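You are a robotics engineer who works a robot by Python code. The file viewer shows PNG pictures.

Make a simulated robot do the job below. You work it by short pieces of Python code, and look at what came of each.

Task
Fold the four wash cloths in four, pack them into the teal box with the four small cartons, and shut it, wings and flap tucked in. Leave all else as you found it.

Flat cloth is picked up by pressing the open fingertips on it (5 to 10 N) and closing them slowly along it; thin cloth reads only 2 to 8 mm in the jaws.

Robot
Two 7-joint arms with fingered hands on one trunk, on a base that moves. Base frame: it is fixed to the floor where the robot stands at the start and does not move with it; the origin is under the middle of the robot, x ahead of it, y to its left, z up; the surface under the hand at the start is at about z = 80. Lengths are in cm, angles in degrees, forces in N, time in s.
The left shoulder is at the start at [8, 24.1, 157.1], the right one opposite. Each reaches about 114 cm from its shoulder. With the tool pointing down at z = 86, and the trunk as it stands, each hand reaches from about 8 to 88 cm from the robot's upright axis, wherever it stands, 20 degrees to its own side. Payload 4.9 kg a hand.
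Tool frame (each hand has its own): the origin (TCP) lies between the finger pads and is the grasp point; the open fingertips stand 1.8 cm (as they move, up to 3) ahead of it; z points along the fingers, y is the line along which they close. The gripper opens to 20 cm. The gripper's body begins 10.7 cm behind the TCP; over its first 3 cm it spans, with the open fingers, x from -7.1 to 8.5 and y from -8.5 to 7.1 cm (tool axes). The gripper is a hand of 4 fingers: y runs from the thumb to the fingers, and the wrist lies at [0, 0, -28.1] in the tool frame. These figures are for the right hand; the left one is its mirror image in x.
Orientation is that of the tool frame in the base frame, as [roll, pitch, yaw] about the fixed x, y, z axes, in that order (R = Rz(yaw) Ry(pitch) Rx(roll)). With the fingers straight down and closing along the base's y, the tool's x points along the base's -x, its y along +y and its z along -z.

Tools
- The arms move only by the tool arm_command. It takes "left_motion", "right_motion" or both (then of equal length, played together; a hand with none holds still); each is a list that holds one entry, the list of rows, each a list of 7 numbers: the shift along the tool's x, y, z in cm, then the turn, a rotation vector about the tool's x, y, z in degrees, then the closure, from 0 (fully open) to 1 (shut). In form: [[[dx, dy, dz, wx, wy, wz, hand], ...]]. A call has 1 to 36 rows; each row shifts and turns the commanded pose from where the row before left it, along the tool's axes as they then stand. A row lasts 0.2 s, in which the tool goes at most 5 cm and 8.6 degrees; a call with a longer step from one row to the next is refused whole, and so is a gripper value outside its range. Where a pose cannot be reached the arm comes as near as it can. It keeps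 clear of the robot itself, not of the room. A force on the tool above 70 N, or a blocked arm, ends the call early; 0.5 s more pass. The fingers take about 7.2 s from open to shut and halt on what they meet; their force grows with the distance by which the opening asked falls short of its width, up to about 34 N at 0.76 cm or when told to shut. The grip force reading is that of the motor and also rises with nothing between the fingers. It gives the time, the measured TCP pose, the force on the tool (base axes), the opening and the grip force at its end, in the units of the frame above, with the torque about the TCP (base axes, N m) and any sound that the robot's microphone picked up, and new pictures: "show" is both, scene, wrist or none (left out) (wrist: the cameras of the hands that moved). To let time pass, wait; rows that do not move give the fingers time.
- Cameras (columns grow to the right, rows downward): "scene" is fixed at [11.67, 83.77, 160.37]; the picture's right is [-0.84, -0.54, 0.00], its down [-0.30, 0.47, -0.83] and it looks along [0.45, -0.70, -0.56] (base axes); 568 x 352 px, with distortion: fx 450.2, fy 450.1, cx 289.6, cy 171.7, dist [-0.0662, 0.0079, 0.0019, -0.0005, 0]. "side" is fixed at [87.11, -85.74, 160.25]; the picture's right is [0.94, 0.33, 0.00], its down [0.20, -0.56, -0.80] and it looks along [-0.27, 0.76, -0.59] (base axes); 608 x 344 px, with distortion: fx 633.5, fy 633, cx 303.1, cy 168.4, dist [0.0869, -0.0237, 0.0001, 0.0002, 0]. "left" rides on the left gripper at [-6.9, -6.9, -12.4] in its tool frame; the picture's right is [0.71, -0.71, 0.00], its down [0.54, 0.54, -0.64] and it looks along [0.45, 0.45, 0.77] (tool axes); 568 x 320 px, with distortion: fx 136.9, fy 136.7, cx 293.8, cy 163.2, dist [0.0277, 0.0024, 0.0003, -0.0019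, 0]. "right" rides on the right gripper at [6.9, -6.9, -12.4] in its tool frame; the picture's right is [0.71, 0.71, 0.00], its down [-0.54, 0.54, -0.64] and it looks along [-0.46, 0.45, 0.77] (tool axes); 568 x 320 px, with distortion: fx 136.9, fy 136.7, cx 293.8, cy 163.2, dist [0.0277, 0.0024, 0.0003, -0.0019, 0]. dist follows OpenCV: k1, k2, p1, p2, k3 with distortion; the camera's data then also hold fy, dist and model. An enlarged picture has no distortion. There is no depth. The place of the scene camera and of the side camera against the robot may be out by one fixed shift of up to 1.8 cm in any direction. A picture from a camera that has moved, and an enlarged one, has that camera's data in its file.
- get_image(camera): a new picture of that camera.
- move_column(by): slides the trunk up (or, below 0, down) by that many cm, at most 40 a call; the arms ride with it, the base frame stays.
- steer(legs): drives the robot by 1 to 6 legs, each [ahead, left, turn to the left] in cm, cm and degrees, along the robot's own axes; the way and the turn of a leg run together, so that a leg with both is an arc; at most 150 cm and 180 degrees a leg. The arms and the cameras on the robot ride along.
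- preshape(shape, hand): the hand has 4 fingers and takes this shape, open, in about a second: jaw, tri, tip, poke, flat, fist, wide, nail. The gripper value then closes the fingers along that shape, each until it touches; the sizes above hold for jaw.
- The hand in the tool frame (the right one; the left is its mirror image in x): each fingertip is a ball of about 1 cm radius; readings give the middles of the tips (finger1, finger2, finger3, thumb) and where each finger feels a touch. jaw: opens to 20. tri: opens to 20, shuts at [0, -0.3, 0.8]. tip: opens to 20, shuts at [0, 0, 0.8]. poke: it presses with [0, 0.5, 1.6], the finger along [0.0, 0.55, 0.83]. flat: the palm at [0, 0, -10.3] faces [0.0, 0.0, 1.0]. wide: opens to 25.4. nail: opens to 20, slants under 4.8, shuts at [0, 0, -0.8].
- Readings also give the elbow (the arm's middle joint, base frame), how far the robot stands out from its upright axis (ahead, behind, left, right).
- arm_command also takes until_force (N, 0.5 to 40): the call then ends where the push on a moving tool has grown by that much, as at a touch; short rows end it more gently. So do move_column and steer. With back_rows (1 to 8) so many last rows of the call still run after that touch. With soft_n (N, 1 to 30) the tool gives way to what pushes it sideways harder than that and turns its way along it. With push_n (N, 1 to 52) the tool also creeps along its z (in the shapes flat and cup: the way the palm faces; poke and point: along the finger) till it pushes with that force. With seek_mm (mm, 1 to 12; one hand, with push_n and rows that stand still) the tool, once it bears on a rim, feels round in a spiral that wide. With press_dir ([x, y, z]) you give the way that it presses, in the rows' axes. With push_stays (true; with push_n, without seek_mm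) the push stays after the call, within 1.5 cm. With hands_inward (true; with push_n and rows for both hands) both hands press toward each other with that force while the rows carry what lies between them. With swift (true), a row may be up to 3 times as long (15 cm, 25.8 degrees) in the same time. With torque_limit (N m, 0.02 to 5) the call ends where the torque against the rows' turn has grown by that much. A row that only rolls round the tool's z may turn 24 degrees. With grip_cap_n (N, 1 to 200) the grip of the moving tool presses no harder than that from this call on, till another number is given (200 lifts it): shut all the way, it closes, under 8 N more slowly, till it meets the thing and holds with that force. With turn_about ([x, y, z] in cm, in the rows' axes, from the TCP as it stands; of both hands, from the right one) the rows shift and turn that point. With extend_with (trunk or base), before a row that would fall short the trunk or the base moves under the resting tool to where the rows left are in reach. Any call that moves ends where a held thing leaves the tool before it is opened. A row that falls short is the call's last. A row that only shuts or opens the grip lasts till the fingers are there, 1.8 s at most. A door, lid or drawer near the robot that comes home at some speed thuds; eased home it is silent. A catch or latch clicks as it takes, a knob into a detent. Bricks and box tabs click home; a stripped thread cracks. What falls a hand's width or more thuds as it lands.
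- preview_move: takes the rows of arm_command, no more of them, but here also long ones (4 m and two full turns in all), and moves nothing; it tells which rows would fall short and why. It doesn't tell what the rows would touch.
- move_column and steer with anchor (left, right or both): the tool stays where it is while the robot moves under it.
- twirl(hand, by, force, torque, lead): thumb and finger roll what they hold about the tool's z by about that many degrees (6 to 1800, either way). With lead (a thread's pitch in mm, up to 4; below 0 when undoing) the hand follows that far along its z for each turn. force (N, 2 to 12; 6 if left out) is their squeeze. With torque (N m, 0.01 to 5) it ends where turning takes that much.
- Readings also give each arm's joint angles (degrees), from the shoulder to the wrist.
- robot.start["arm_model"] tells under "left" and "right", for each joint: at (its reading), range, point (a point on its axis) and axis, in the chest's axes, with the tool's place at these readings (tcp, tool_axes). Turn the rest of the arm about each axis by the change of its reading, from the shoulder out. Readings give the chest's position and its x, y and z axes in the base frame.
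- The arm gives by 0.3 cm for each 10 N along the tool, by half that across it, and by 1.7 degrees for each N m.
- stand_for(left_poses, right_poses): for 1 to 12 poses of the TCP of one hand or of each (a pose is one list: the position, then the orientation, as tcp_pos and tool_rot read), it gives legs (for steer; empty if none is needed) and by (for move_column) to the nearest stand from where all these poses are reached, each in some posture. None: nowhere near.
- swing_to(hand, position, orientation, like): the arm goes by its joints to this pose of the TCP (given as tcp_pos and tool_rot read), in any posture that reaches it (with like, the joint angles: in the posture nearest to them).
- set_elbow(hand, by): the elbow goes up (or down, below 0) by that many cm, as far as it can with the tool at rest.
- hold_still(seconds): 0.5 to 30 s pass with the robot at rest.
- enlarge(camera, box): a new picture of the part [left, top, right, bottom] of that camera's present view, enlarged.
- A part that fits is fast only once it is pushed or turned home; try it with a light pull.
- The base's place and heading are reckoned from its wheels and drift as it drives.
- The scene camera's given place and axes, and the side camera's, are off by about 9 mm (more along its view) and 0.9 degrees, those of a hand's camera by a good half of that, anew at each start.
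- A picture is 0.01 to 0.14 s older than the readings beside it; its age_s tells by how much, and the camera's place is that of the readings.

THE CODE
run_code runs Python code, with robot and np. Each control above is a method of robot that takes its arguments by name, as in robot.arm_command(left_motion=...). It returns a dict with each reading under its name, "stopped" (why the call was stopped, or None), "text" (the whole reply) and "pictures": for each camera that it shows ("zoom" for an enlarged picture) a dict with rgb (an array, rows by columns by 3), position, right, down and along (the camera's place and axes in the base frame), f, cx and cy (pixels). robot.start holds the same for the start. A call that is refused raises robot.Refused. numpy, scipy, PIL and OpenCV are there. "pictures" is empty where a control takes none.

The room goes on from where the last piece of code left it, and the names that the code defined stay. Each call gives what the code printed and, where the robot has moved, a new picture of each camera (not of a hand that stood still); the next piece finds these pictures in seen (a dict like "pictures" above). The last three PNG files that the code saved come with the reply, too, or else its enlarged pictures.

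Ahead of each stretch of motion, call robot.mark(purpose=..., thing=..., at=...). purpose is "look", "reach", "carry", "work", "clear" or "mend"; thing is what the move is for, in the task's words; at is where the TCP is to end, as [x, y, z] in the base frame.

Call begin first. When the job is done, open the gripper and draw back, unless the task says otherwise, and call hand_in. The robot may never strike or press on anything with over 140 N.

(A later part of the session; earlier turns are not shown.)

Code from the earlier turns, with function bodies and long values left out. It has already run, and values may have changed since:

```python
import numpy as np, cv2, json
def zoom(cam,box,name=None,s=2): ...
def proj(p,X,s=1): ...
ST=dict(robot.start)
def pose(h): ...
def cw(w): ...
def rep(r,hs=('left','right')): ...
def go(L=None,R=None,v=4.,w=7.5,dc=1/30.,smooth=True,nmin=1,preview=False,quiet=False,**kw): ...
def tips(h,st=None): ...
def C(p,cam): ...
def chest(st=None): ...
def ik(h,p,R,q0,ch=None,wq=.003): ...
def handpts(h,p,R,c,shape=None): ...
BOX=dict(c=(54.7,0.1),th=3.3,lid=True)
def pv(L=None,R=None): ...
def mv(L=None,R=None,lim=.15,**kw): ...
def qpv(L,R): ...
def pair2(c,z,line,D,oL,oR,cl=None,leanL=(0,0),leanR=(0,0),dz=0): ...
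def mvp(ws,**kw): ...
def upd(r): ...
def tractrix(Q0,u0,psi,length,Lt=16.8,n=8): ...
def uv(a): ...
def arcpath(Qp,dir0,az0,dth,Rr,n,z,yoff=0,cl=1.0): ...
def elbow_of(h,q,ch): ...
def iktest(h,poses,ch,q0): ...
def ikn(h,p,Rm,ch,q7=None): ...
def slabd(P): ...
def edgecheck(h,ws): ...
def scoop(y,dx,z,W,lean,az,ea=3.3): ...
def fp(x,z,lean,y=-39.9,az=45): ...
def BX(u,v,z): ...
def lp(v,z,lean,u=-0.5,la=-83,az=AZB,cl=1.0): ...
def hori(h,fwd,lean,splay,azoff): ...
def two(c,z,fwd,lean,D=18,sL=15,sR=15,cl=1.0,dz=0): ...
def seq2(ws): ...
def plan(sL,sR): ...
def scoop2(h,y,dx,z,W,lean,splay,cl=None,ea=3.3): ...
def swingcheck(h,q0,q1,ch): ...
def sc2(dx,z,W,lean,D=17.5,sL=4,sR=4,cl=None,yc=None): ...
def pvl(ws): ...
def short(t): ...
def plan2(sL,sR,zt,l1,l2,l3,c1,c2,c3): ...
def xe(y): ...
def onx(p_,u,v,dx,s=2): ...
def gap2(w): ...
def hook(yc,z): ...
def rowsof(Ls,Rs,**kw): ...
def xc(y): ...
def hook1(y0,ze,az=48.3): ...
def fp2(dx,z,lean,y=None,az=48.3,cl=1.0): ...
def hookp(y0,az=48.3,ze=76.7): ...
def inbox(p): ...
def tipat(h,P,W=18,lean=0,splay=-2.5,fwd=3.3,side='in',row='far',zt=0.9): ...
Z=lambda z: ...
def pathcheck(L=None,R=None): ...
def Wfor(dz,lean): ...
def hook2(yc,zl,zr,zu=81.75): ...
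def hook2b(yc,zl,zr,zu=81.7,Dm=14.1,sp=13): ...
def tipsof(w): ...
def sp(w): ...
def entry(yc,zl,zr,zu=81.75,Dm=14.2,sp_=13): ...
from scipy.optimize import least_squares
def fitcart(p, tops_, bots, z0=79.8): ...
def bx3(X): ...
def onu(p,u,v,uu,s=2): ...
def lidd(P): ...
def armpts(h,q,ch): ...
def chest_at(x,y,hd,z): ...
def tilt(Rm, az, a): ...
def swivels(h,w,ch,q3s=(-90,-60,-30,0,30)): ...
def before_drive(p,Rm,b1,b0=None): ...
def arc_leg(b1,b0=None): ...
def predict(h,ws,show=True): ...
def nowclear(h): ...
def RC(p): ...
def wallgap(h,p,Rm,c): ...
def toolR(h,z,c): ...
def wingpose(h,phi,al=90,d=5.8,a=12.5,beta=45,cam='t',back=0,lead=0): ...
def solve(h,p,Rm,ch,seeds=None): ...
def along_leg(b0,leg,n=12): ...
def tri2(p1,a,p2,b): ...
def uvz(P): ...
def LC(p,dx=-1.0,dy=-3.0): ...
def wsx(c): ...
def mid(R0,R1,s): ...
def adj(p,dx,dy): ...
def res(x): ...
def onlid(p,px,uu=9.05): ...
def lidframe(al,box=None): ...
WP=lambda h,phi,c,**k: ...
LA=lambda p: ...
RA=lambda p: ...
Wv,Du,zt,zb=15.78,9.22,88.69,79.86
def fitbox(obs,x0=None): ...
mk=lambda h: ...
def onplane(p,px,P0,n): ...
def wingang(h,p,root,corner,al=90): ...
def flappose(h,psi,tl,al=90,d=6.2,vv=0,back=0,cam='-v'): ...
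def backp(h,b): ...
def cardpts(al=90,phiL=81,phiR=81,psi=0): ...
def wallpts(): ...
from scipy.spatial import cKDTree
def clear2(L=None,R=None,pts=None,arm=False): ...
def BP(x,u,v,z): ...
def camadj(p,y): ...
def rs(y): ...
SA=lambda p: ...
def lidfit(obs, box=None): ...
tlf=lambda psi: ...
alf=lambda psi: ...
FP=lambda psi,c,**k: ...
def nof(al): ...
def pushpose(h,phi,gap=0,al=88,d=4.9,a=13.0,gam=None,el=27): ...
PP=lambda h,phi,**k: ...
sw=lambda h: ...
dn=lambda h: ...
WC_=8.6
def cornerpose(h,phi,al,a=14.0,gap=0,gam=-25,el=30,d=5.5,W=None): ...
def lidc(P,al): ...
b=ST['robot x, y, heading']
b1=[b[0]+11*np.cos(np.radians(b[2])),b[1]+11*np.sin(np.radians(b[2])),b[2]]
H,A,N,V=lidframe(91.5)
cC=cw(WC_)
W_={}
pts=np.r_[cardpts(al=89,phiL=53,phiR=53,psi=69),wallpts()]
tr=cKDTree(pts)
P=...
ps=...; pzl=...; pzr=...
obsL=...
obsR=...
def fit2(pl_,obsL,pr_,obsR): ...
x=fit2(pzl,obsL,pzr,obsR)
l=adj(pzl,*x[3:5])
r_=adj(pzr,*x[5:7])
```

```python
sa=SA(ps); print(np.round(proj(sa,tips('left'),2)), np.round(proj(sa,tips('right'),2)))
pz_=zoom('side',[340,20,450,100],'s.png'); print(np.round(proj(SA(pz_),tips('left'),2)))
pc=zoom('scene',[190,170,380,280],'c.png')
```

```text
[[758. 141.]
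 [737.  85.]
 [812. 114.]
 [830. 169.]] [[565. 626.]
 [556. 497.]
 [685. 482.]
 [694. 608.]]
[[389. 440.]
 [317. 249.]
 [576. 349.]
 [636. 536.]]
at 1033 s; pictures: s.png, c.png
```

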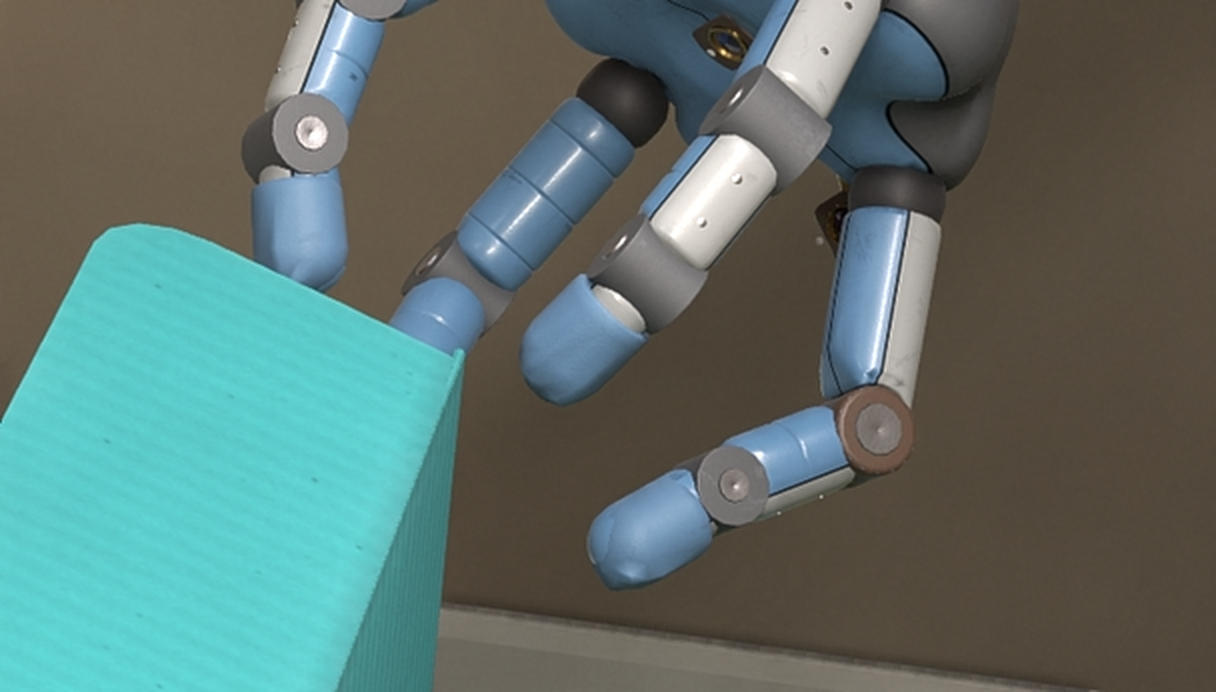

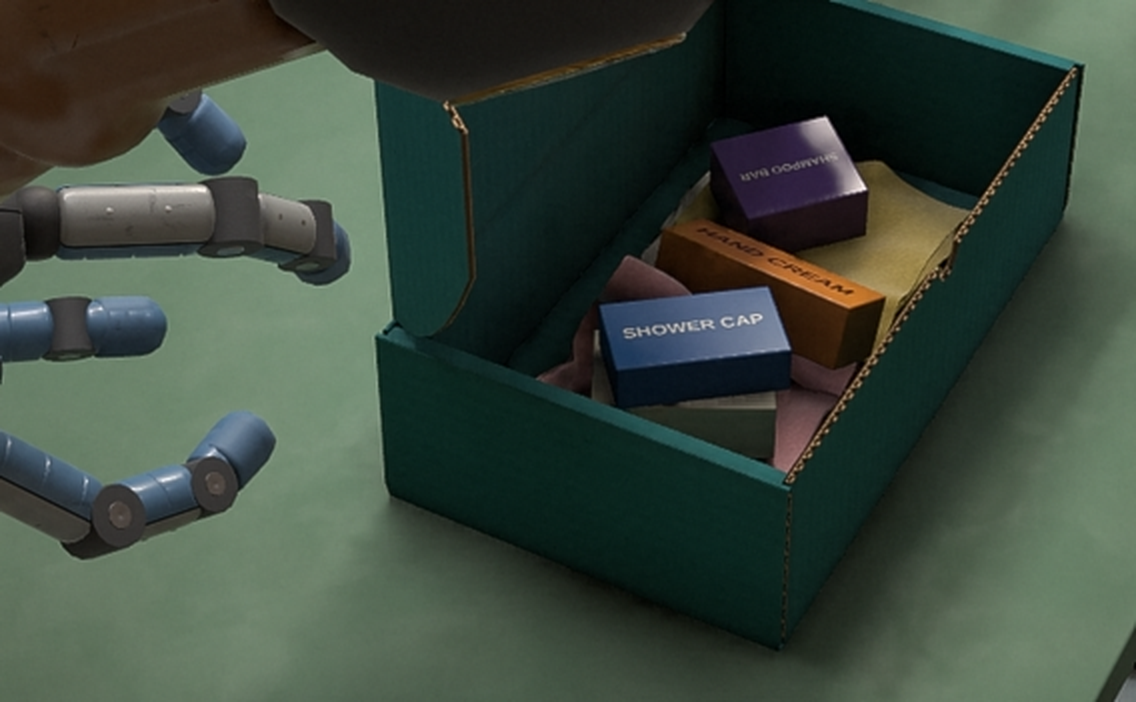

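```python
cs=C(pc,'scene'); T=tips('left'); print(np.round(proj(cs,T,2)))
act=np.array([(245,441),(320,255),(215,143),(136,325)])
cs0=cs
def rs(y): return np.r_[((proj(camadj(cs0,np.r_[y,0,0,0]),T,2)-act)/3).ravel(),y/1.5]
s_=least_squares(rs,np.zeros(3)); print(np.round(s_.x,2),np.round(s_.fun,1)); cs=camadj(cs0,np.r_[s_.x,0,0,0])
xc=fitbox([(cs,(Du,Wv,zb),(388,494)),(cs,(Du,Wv,zt),(376,337)),(cs,(-Du,Wv,zb),(781,650)),(cs,(-Du,Wv,zt),(790,490)),(cs,(-Du,-Wv,zt),(1084,66)),(cs,(-Du,-Wv,zb),(1065,210))])
```

```text
[[254. 471.]
 [333. 279.]
 [223. 175.]
 [151. 356.]]
[-0.52  0.14 -0.97] [-0.9  0.3  0.7 -2.1 -1.1  1.1  1.4  0.9 -0.3  0.1 -0.6]
box [55.01  4.71  4.6 ] res [-3. -0. -1. -3.  2.  3.  2. -1. -0. -3. -0.  4.]
at 1033 s; pictures: none, as the robot has not moved
```

```python
BOX['c']=(54.7,5.05); BOX['th']=5.15
CP=lambda h,phi,al,**k:(*cornerpose(h,phi,al,**k),cC)
sw=lambda h:[CP(h,58,91.3,a=13.8,gap=1.5)]+[CP(h,p_,91.3,a=13.8) for p_ in (58,68,78,88)]+[CP(h,98,90.5,a=13.8)]
dn=lambda h,als:[CP(h,98,a_,a=float(np.interp(a_,[65,90.5],[12.9,13.8]))) for a_ in als]
o=clear2(sw('left')[:1],sw('right')[:1],np.r_[cardpts(al=91.3,phiL=58,phiR=58,psi=69),wallpts()])
print(pv(L=sw('left')+dn('left',range(80,29,-10)),R=sw('right')+dn('right',range(80,29,-10))))
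robot.mark(purpose='work',thing='wings of the teal box',at=list(map(float,sw('right')[-1][0])))
r=go(L=sw('left'),R=sw('right'),v=[2.5,1,1,1,1,0.8],show='wrist')
for h in('left','right'): print(h,[uvz(t) for t in tips(h)])
ps=zoom('side',[210,15,410,290],'s.png'); pzl=zoom('left',[150,0,400,220],'lz.png'); pzr=zoom('right',[190,0,440,220],'rz.png')
```

```text
left [5.7 4.5 3.6 2.6 1.7]
right [5.9 4.7 3.7 2.7 1.7]
gap 30.3
True
t 1035.6 stopped: None
  left [61.34, 21.05, 99.68] [128.4, -37.5, -46.1] F [0.7, 4.1, 0.8] w 8.5 g 0.1 q [37.7, 78.4, -121.4, 59.5, -21.9, 77.9, 14.3]
  right [64.12, -9.54, 99.66] [128.8, 37.4, -123.4] F [2.1, -0.5, -2.7] w 8.53 g 0.1 q [40.6, 81.2, -125.0, 69.0, -17.5, 67.6, 15.8]
  > left_touch: [-, [0.53, 5.22, 1.92], -, -]
  > right_touch: [-, [-0.48, 5.28, 1.95], -, -]
  > left joints allow a turn about the tool's z of: [200.0, -170.0]
  > right joints allow a turn about the tool's z of: [170.0, -210.0]
left [[5.2, 18.0, 96.0], [3.5, 14.5, 102.5], [10.4, 11.5, 102.5], [11.8, 14.9, 96.0]]
right [[5.2, -18.0, 96.1], [3.5, -14.7, 102.6], [10.4, -11.6, 102.5], [11.9, -14.9, 96.1]]
at 1036 s; pictures: scene, right, left, side, s.png, lz.png, rz.png
```

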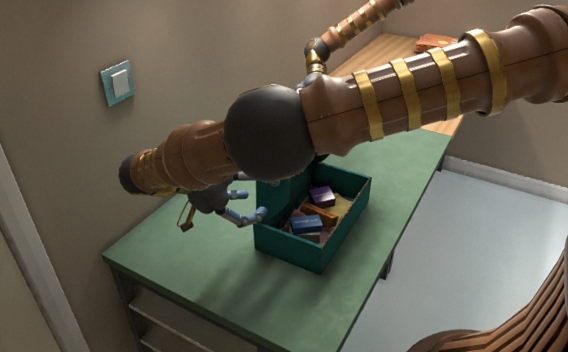

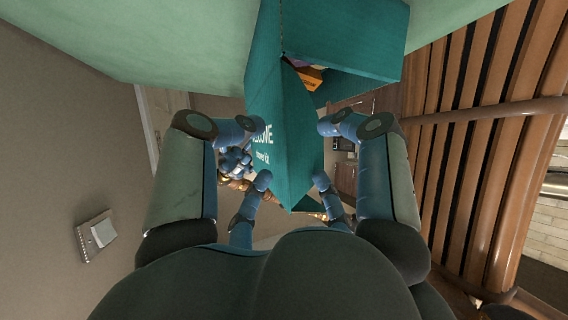

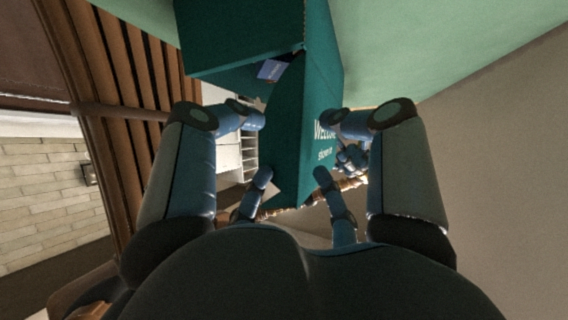

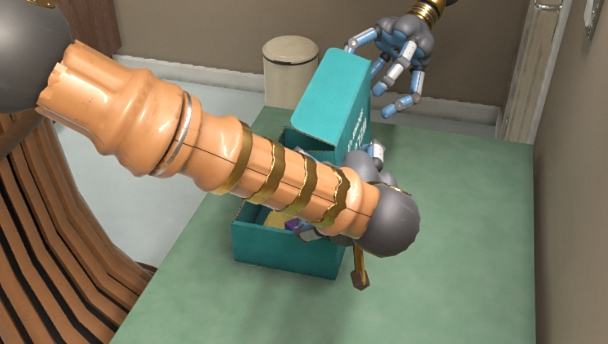

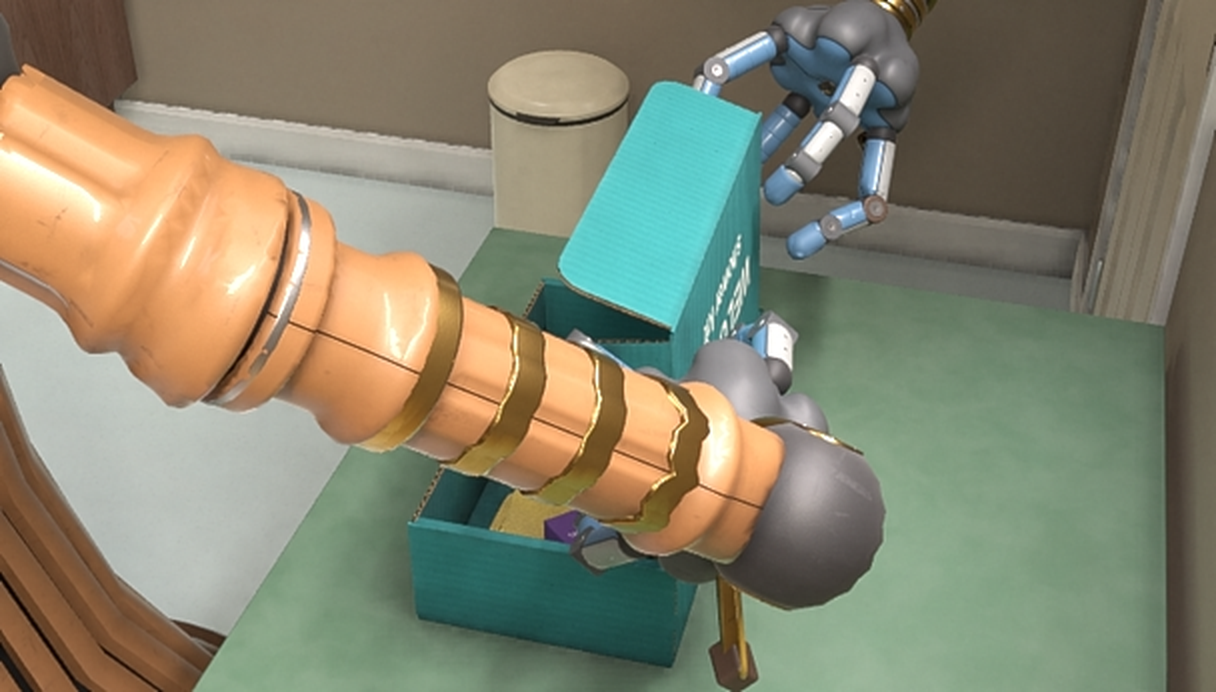

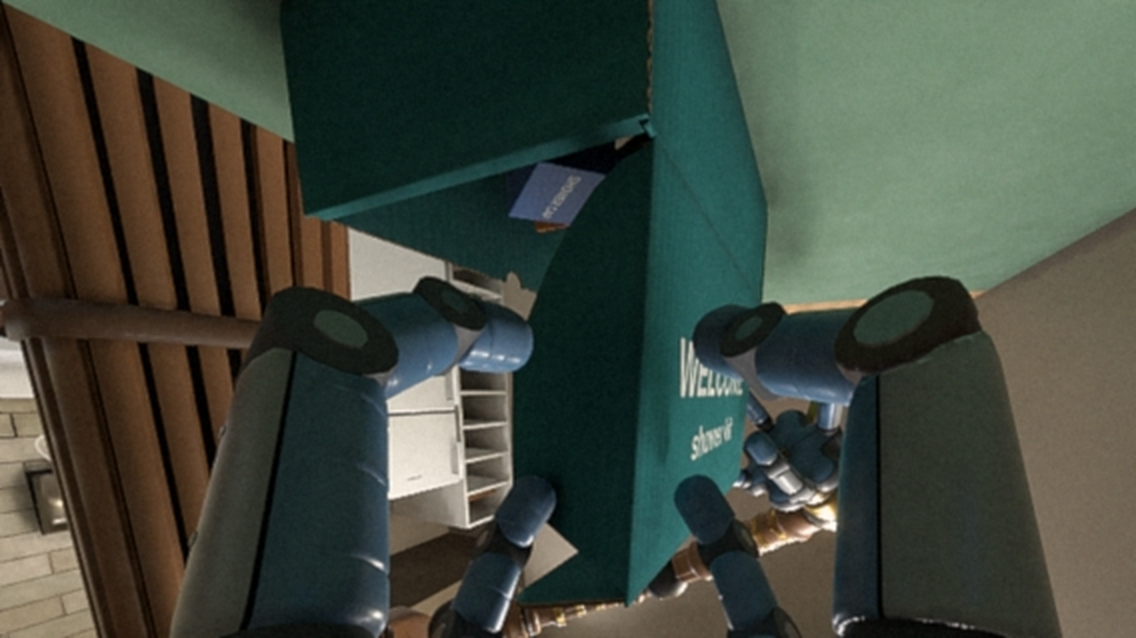

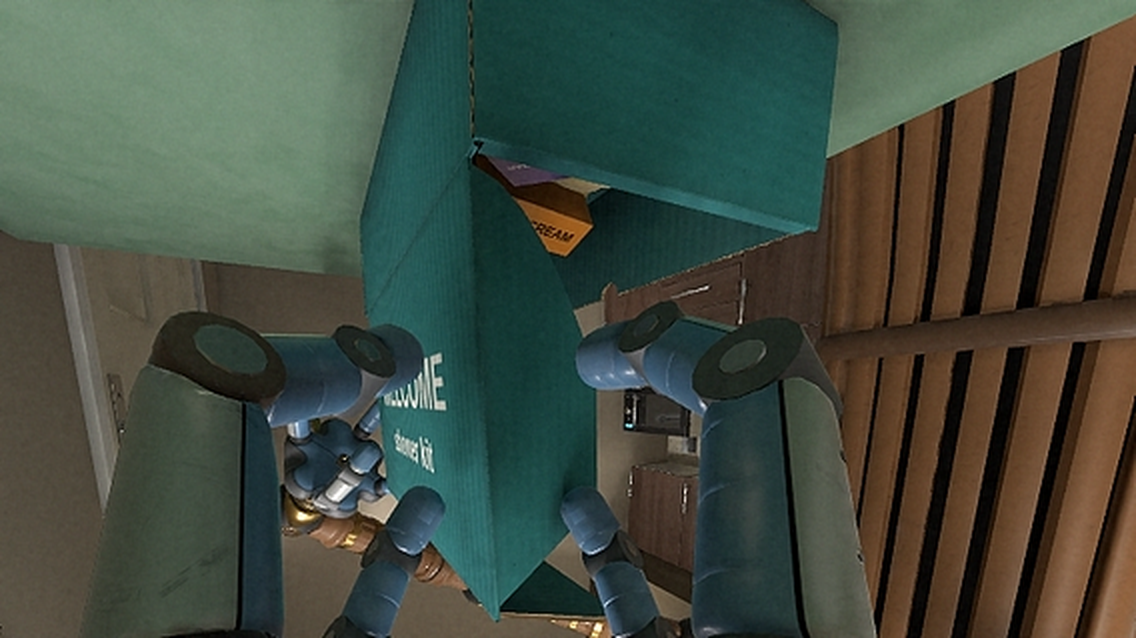

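```python
robot.mark(purpose='work',thing='lid of the teal box',at=list(map(float,CP('right',98,33)[0])))
als=(86,81,76,71,66,60)
r=go(L=dn('left',als),R=dn('right',als),v=0.8,w=3.5,show='wrist')
ps=zoom('side',[210,15,410,290],'s.png'); pzl=zoom('left',[150,0,400,220],'lz.png'); pzr=zoom('right',[190,0,440,220],'rz.png')
```

```text
t 1038.1 stopped: None
  left [56.33, 20.56, 96.96] [167.5, -50.8, -73.7] F [3.4, 4.0, 3.2] w 8.53 g 0.0 q [54.9, 80.3, -123.0, 89.7, -34.9, 45.5, -1.1]
  right [59.09, -9.84, 97.0] [167.1, 51.1, -96.0] F [0.6, -1.5, -1.1] w 8.53 g 0.1 q [54.5, 82.9, -127.0, 95.9, -30.3, 35.4, -0.4]
  > left_touch: [-, [0.48, 5.2, 1.95], [5.26, 0.61, 1.85], -]
  > right_touch: [-, [-0.5, 5.26, 1.85], [-5.1, 0.57, 1.69], -]
  > left joints allow a turn about the tool's z of: [190.0, -200.0]
  > right joints allow a turn about the tool's z of: [210.0, -200.0]
at 1038 s; pictures: scene, right, left, side, s.png, lz.png, rz.png
```

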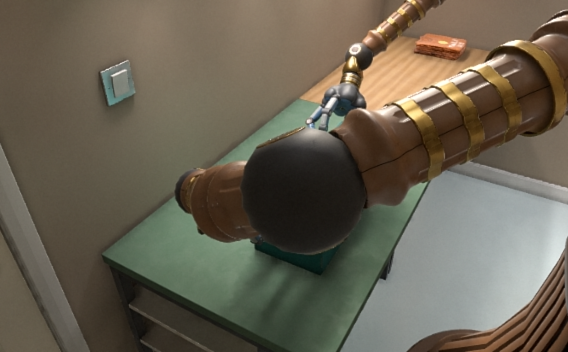

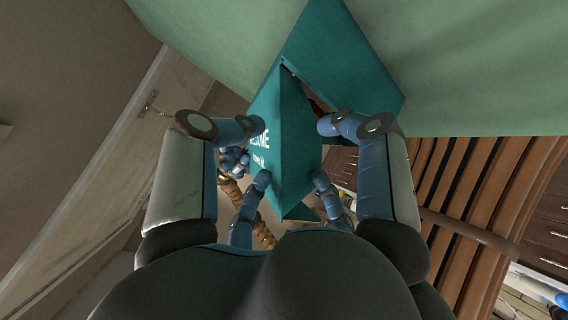

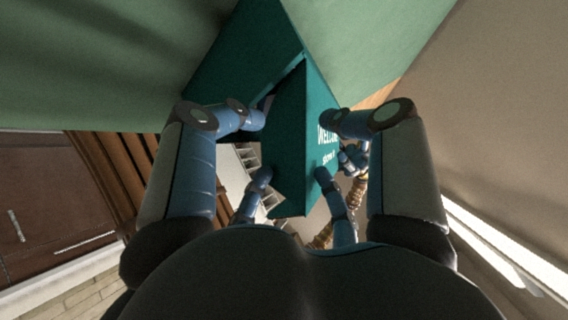

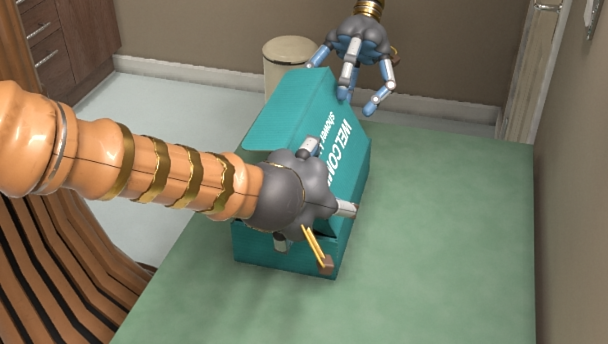

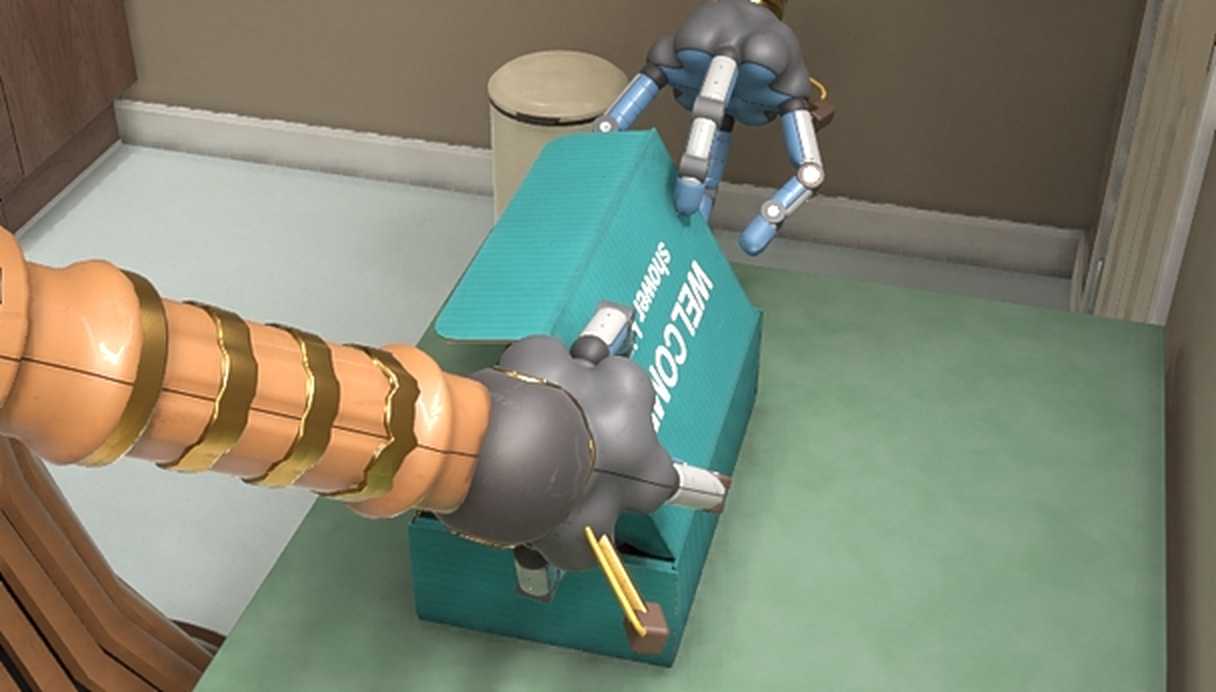

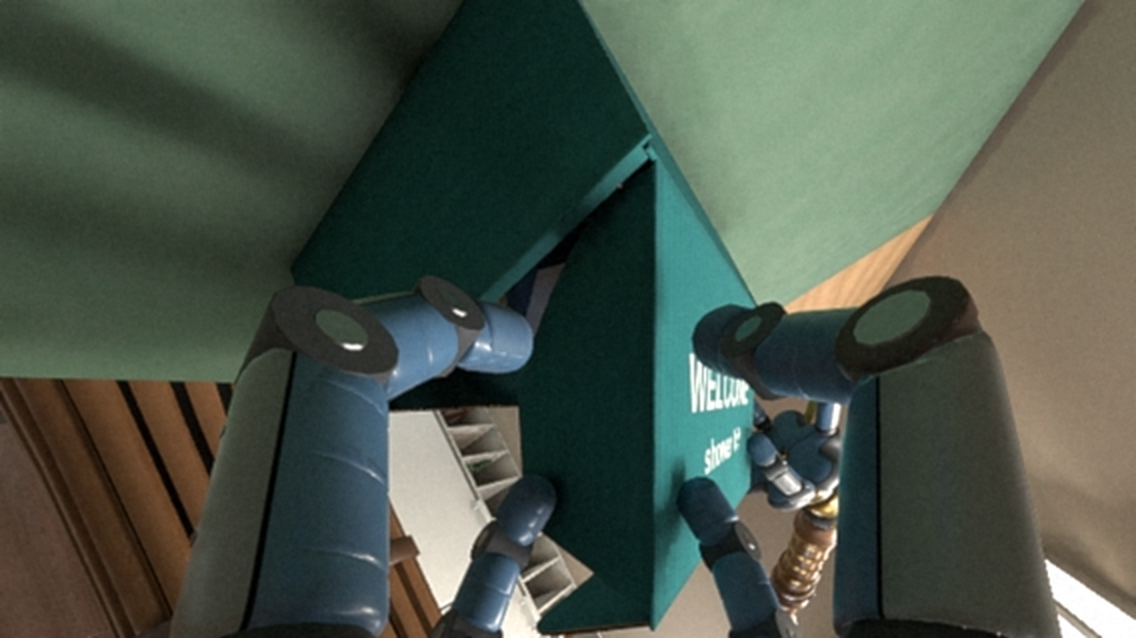

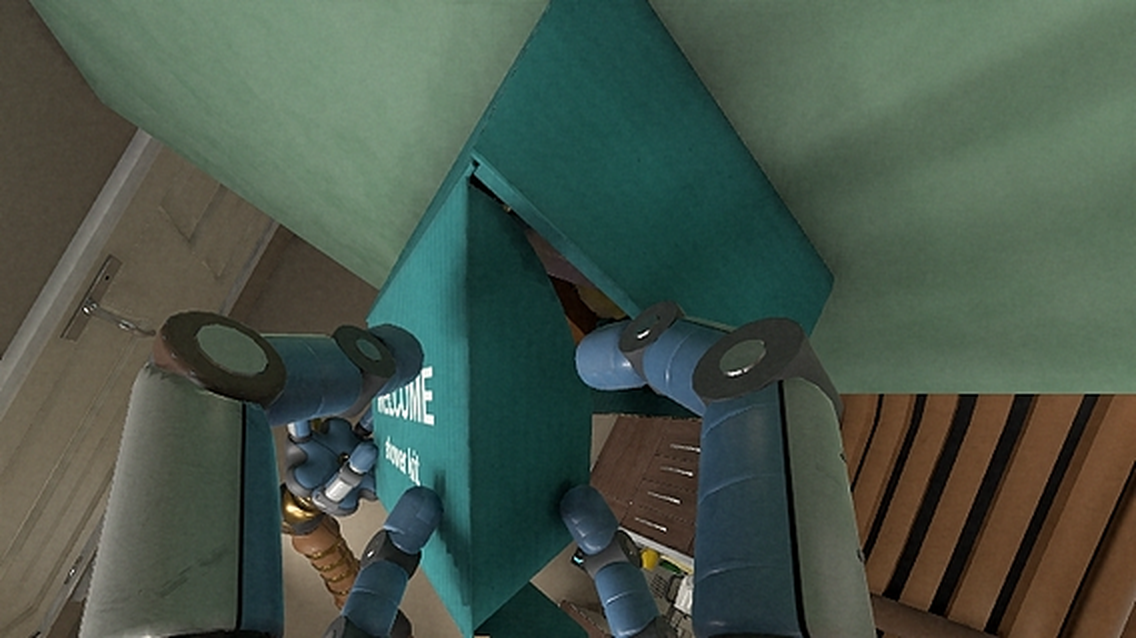

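```python
als=(55,50,45,40,36,32)
r=go(L=dn('left',als),R=dn('right',als),v=0.8,w=3.5,show='wrist')
ps=zoom('side',[190,60,410,290],'s.png'); pzl=zoom('left',[150,0,400,220],'lz.png'); pzr=zoom('right',[190,0,440,220],'rz.png')
```

```text
t 1040.6 stopped: None
  left [53.27, 20.29, 93.15] [-148.8, -47.5, -107.8] F [1.4, 4.4, 2.1] w 8.53 g 0.1 q [68.4, 72.4, -126.0, 101.7, -49.4, 25.6, -20.2]
  right [55.95, -10.17, 93.16] [-149.0, 47.7, -62.6] F [0.6, -2.4, 0.3] w 8.57 g 0.1 q [65.7, 75.9, -131.8, 107.8, -46.3, 11.7, -17.5]
  > left_touch: [-, [0.66, 5.23, 2.0], [5.03, 0.56, 1.78], -]
  > right_touch: [-, [-0.52, 5.21, 1.86], [-4.97, 0.71, 1.68], -]
  > left joints allow a turn about the tool's z of: [170.0, -260.0]
  > right joints allow a turn about the tool's z of: [290.0, -180.0]
at 1041 s; pictures: scene, right, left, side, s.png, lz.png, rz.png
```

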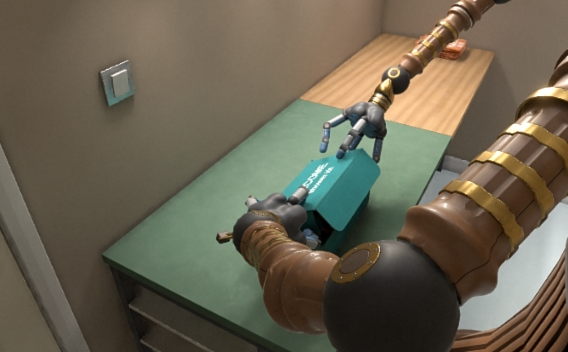

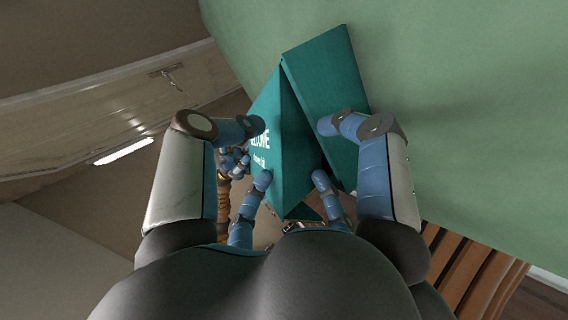

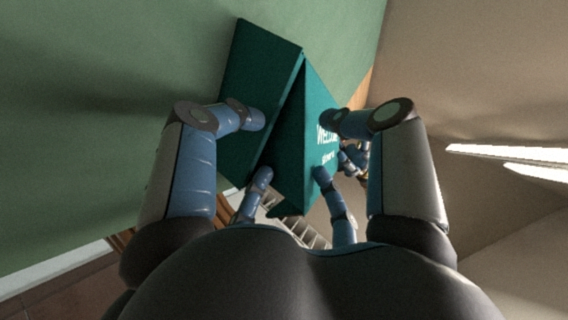

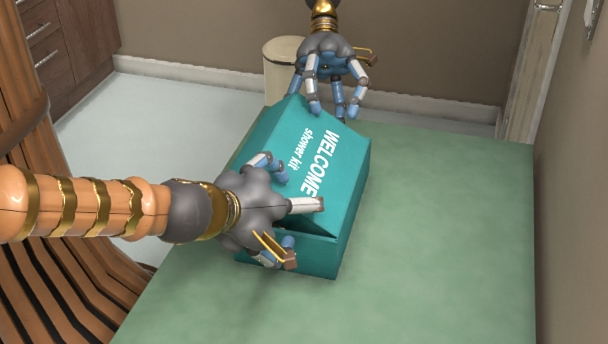

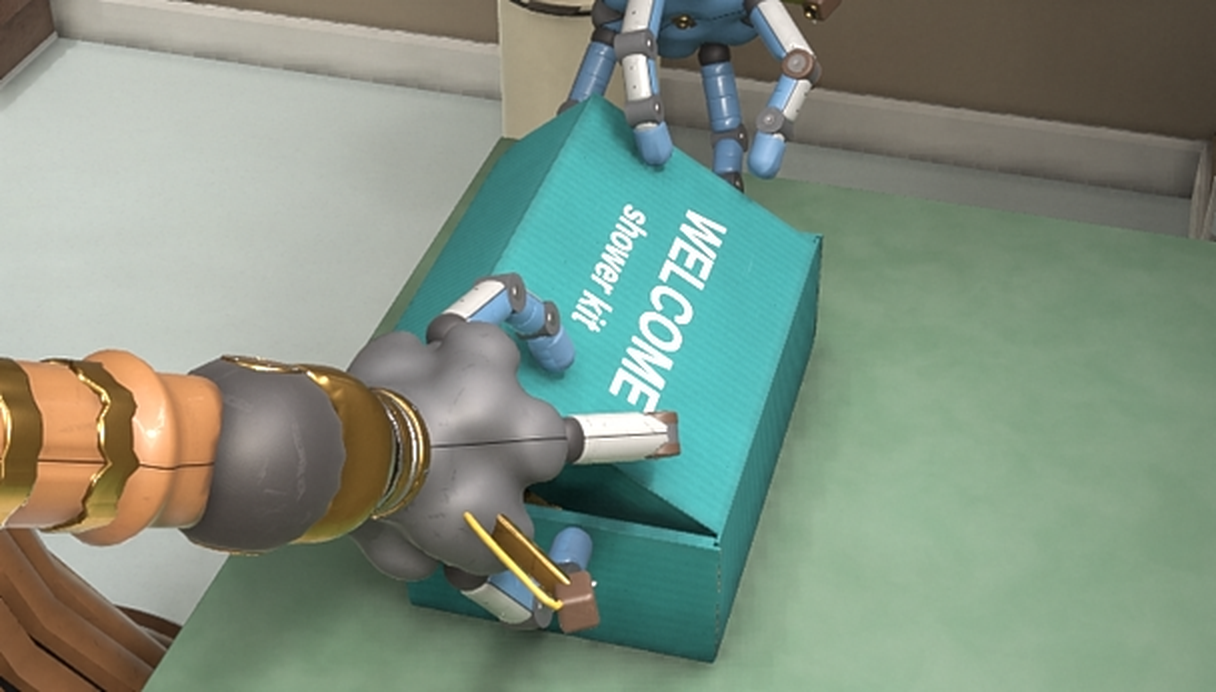

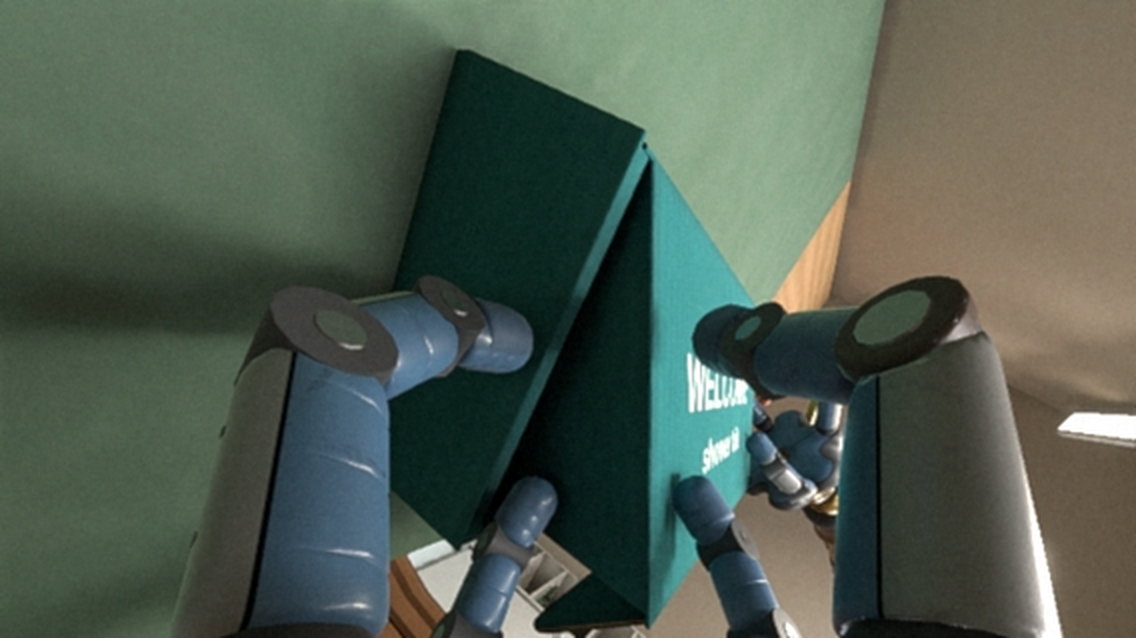

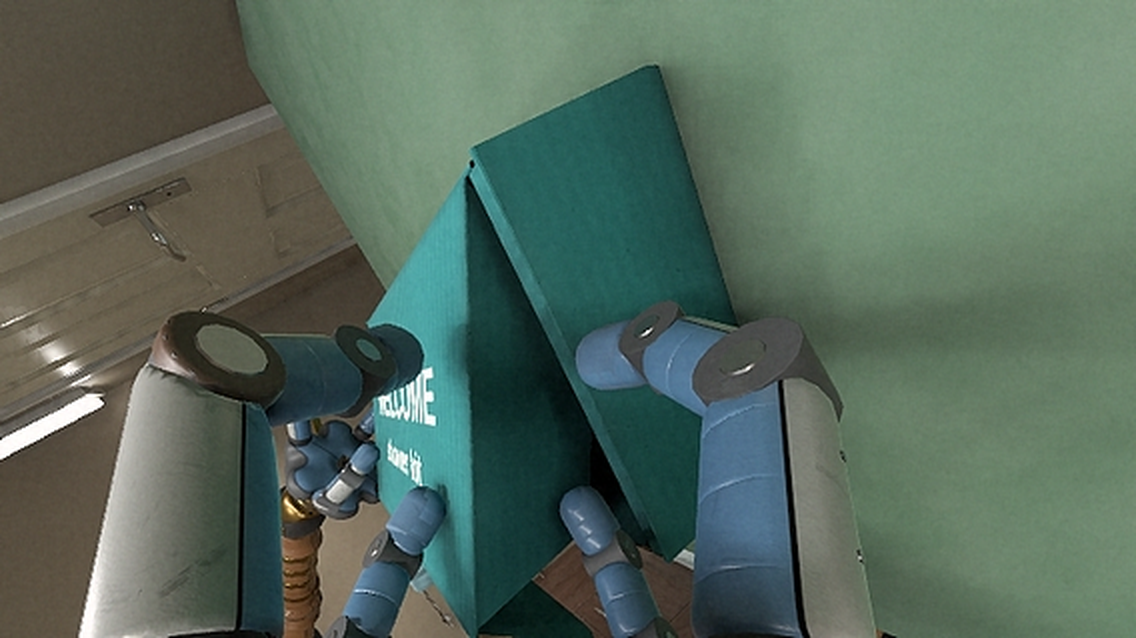

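```python
def flapgrip(psi,al,d=4.8,x2=4.0,gf=0,gp=0,cam='-v',h='right',vv=0):
    H,A,N,V=lidframe(al); f=np.radians(psi); m=np.sin(f)*A-np.cos(f)*N
    Pf=H+17.9*A+d*(np.cos(f)*A+np.sin(f)*N)+(1.17+gf)*m; Pb=H+(17.9-x2)*A-(1.17+gp)*N
    s=Pf-Pb; L=np.linalg.norm(s); s/=L; w=(s@N)*A-(s@A)*N; z=-w
    Rm=toolR(h,z,{'-v':-V,'f':s,'b':-s}[cam]); return (Pf+Pb)/2+vv*V-0.8*z,Rm,cw(2*(L/2**.5-1))
for psi,al in ((69,32),(90,32),(111,32),(111,20)):
    p_,Rm,c=flapgrip(psi,al); print(psi,al,uvz(p_),'tilt',round(np.degrees(np.arccos(-Rm.apply([0,0,1])[2]))),'W',round(20*(1-c),1))
ch=chest(); p0,R0_=pose('right')
for cam in('-v','b','f'):
    q=np.array(ST['right_joint angles'],float); P1,R1,_=flapgrip(69,32,gf=2,gp=2,cam=cam)
    for s_ in np.linspace(0,1,10): q,e,el=ik('right',p0+(P1-p0)*s_,mid(R0_,R1,s_),q,ch)
    out=[]
    for psi,al in ((69,32),(90,32),(111,32),(111,20),(75,10),(70,0)):
        q,e,el=ik('right',*flapgrip(psi,al,cam=cam)[:2],q,ch); out.append((np.round(q).astype(int).tolist(),round(float(e),1)))
    print(cam,round(np.degrees((R0_.inv()*R1).magnitude())),out)
def hookpose(gap=0,lean=8,cam='+v',vv=0.5,z=87.3,W=8.6):
    _,Z,F,V=lidframe(90); zt_=-(np.cos(np.radians(lean))*Z-np.sin(np.radians(lean))*F); Rm=toolR('left',zt_,{'+v':V,'b':-F}[cam]); rr=1+W/2
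    T=Rm.apply([[rr,0,.8],[0,rr,.8],[-rr,0,.8],[0,-rr,.8]]); fr=T[np.argsort(T@F)[-2:]].mean(0)
    return BX(9.15+1.6+gap,vv,z)-fr,Rm
p0,R0_=pose('left')
for cam in('+v','b'):
    q=np.array(ST['left_joint angles'],float); P1,R1=hookpose(cam=cam)
    for s_ in np.linspace(0,1,10): q,e,el=ik('left',p0+(P1-p0)*s_,mid(R0_,R1,s_),q,ch)
    print(cam,uvz(P1),round(np.degrees((R0_.inv()*R1).magnitude())),np.round(q),round(e,1),gap2([(P1,R1,cC),flapgrip(69,32)]))
P=handpts('left',*hookpose(),cC); print('hook clearance',(cKDTree(np.r_[wallpts(),cardpts(32,90,90,69)]).query(P[:,:3])[0]-P[:,3]).min())
```

```text
69 32 [-6.5, 0.0, 97.5] tilt 6 W 10.1
90 32 [-6.2, -0.0, 96.8] tilt 17 W 9.2
111 32 [-5.6, -0.0, 96.2] tilt 29 W 7.8
111 20 [-6.8, 0.0, 93.0] tilt 41 W 7.8
-v 72 [([-1, 111, -145, 115, 82, -34, -21], 0.0), ([-1, 107, -143, 120, 58, -47, 0], 0.0), ([-3, 103, -144, 122, 44, -61, 13], 0.0), ([-8, 94, -147, 121, 33, -78, 23], 0.0), ([-5, 94, -145, 120, 38, -68, 18], 0.0), ([-7, 87, -147, 117, 31, -77, 21], 0.0)]
b 65 [([-3, 112, -147, 115, 82, -32, -110], 0.0), ([-2, 108, -144, 120, 58, -45, -88], 0.0), ([-4, 104, -145, 122, 44, -60, -75], 0.0), ([-8, 94, -147, 121, 33, -78, -67], 0.0), ([-5, 94, -145, 120, 38, -68, -72], 0.0), ([-7, 87, -147, 117, 31, -77, -69], 0.0)]
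f 145 [([28, 68, -105, 115, 59, -87, 49], 0.0), ([27, 68, -110, 120, 44, -88, 56], 0.0), ([26, 67, -116, 122, 29, -91, 63], 0.0), ([22, 64, -125, 121, 12, -96, 72], 0.0), ([24, 63, -122, 120, 22, -91, 68], 0.0), ([22, 61, -128, 117, 11, -93, 73], 0.0)]
+v [14.6, 0.5, 87.6] 80 [   4.   83. -129.   57.  -66.   59.   88.] 0.0 8.9
b [14.6, 0.5, 87.6] 65 [   1.   86. -137.   57.  -56.   55.   -5.] 0.0 8.9
hook clearance -0.37292354098233327
at 1041 s; pictures: none, as the robot has not moved
```

```python
_,Z,F,V=lidframe(90)
pts=np.r_[cardpts(32.5,91,91,69),wallpts()]
pR,rR=backp('right',4.5); pL,rL=pose('left'); pL1=pL+0.75*V
g0=flapgrip(69,32.5,gf=1.0,gp=0.8); zt_=g0[1].apply([0,0,1])
Rw=[(pR,rR,cC),(BX(-2.5,-16,103),mid(rR,g0[1],.45),cw(9.4)),(BX(-5.5,-6,104),mid(rR,g0[1],.85),cw(10.4)),(g0[0]-2.5*zt_-0.8*V,g0[1],g0[2]),g0]
Lw=[(pL1,rL,cC)]*5
o=clear2(Lw,Rw,pts); print(pv(L=Lw,R=Rw+[]))
print(pv(R=Rw+[flapgrip(p_,a_) for p_,a_ in((69,32),(90,32),(111,32),(111,20))]))
```

```text
left [-0.2  0.   0.1  0.1  0.1  0.1  0.1  0.1  0.1  0.1  0.1  0.1  0.1  0.1  0.1  0.1  0.1  0.1  0.1  0.1  0.1  0.1  0.1  0.1  0.1]
right [0.6 1.1 1.7 2.3 2.  1.6 1.3 1.  0.9 1.3 2.  2.6 3.  2.8 2.1 1.8 2.2 2.9 3.7 3.6 3.4 3.4 3.1 2.  0.9]
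gap 4.4
True
True
at 1041 s; pictures: scene, side
```

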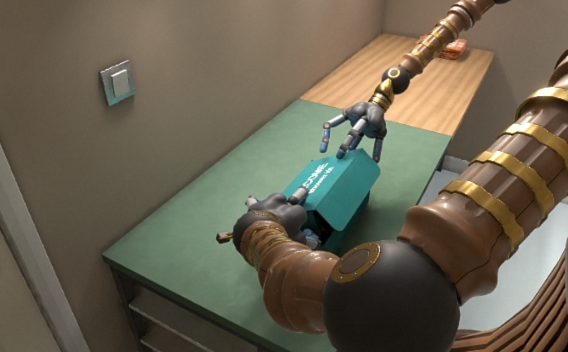

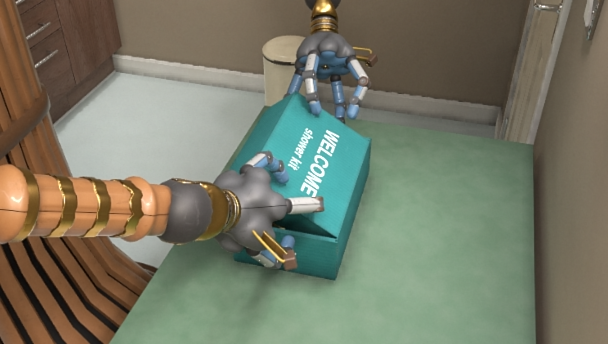

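```python
Rw[1]=(BX(-2.5,-17.5,104),mid(rR,g0[1],.45),cw(9.4)); Rw[2]=(BX(-5.5,-6,104.5),mid(rR,g0[1],.85),cw(10.4))
robot.mark(purpose='reach',thing='flap of the teal box',at=list(map(float,g0[0])))
r=go(L=Lw,R=Rw,v=[1.6,3.2,3.2,2.5,1.2],show='wrist',grip_cap_n=30)
print([lidc(tips('right'),32.5).tolist()])
ps=zoom('side',[190,60,410,290],'s.png'); pc=zoom('scene',[270,110,410,260],'c.png'); pzr=zoom('right',[170,20,430,230],'rz.png')
```

```text
t 1045.2 stopped: None
  left [53.11, 21.15, 93.13] [-148.9, -47.6, -107.8] F [2.3, 2.8, 0.5] w 8.57 g 0.1 q [69.2, 72.5, -125.9, 101.7, -49.2, 26.4, -20.7]
  right [48.16, 4.45, 98.32] [-177.1, 2.5, -129.3] F [1.0, 0.6, -0.1] w 11.49 g 0.1 q [6.7, 106.8, -135.4, 115.4, 81.6, -43.6, -25.9]
  > left_touch: [-, [0.53, 5.32, 1.87], [4.97, 0.7, 1.6], -]
  > left joints allow a turn about the tool's z of: [160.0, -260.0]
  > right joints allow a turn about the tool's z of: [240.0, -140.0]
[[[21.6, 3.7, -4.7], [21.6, 3.8, 4.7], [14.0, -1.7, 4.8], [13.9, -1.8, -4.7]]]
at 1045 s; pictures: scene, right, left, side, s.png, c.png, rz.png
```

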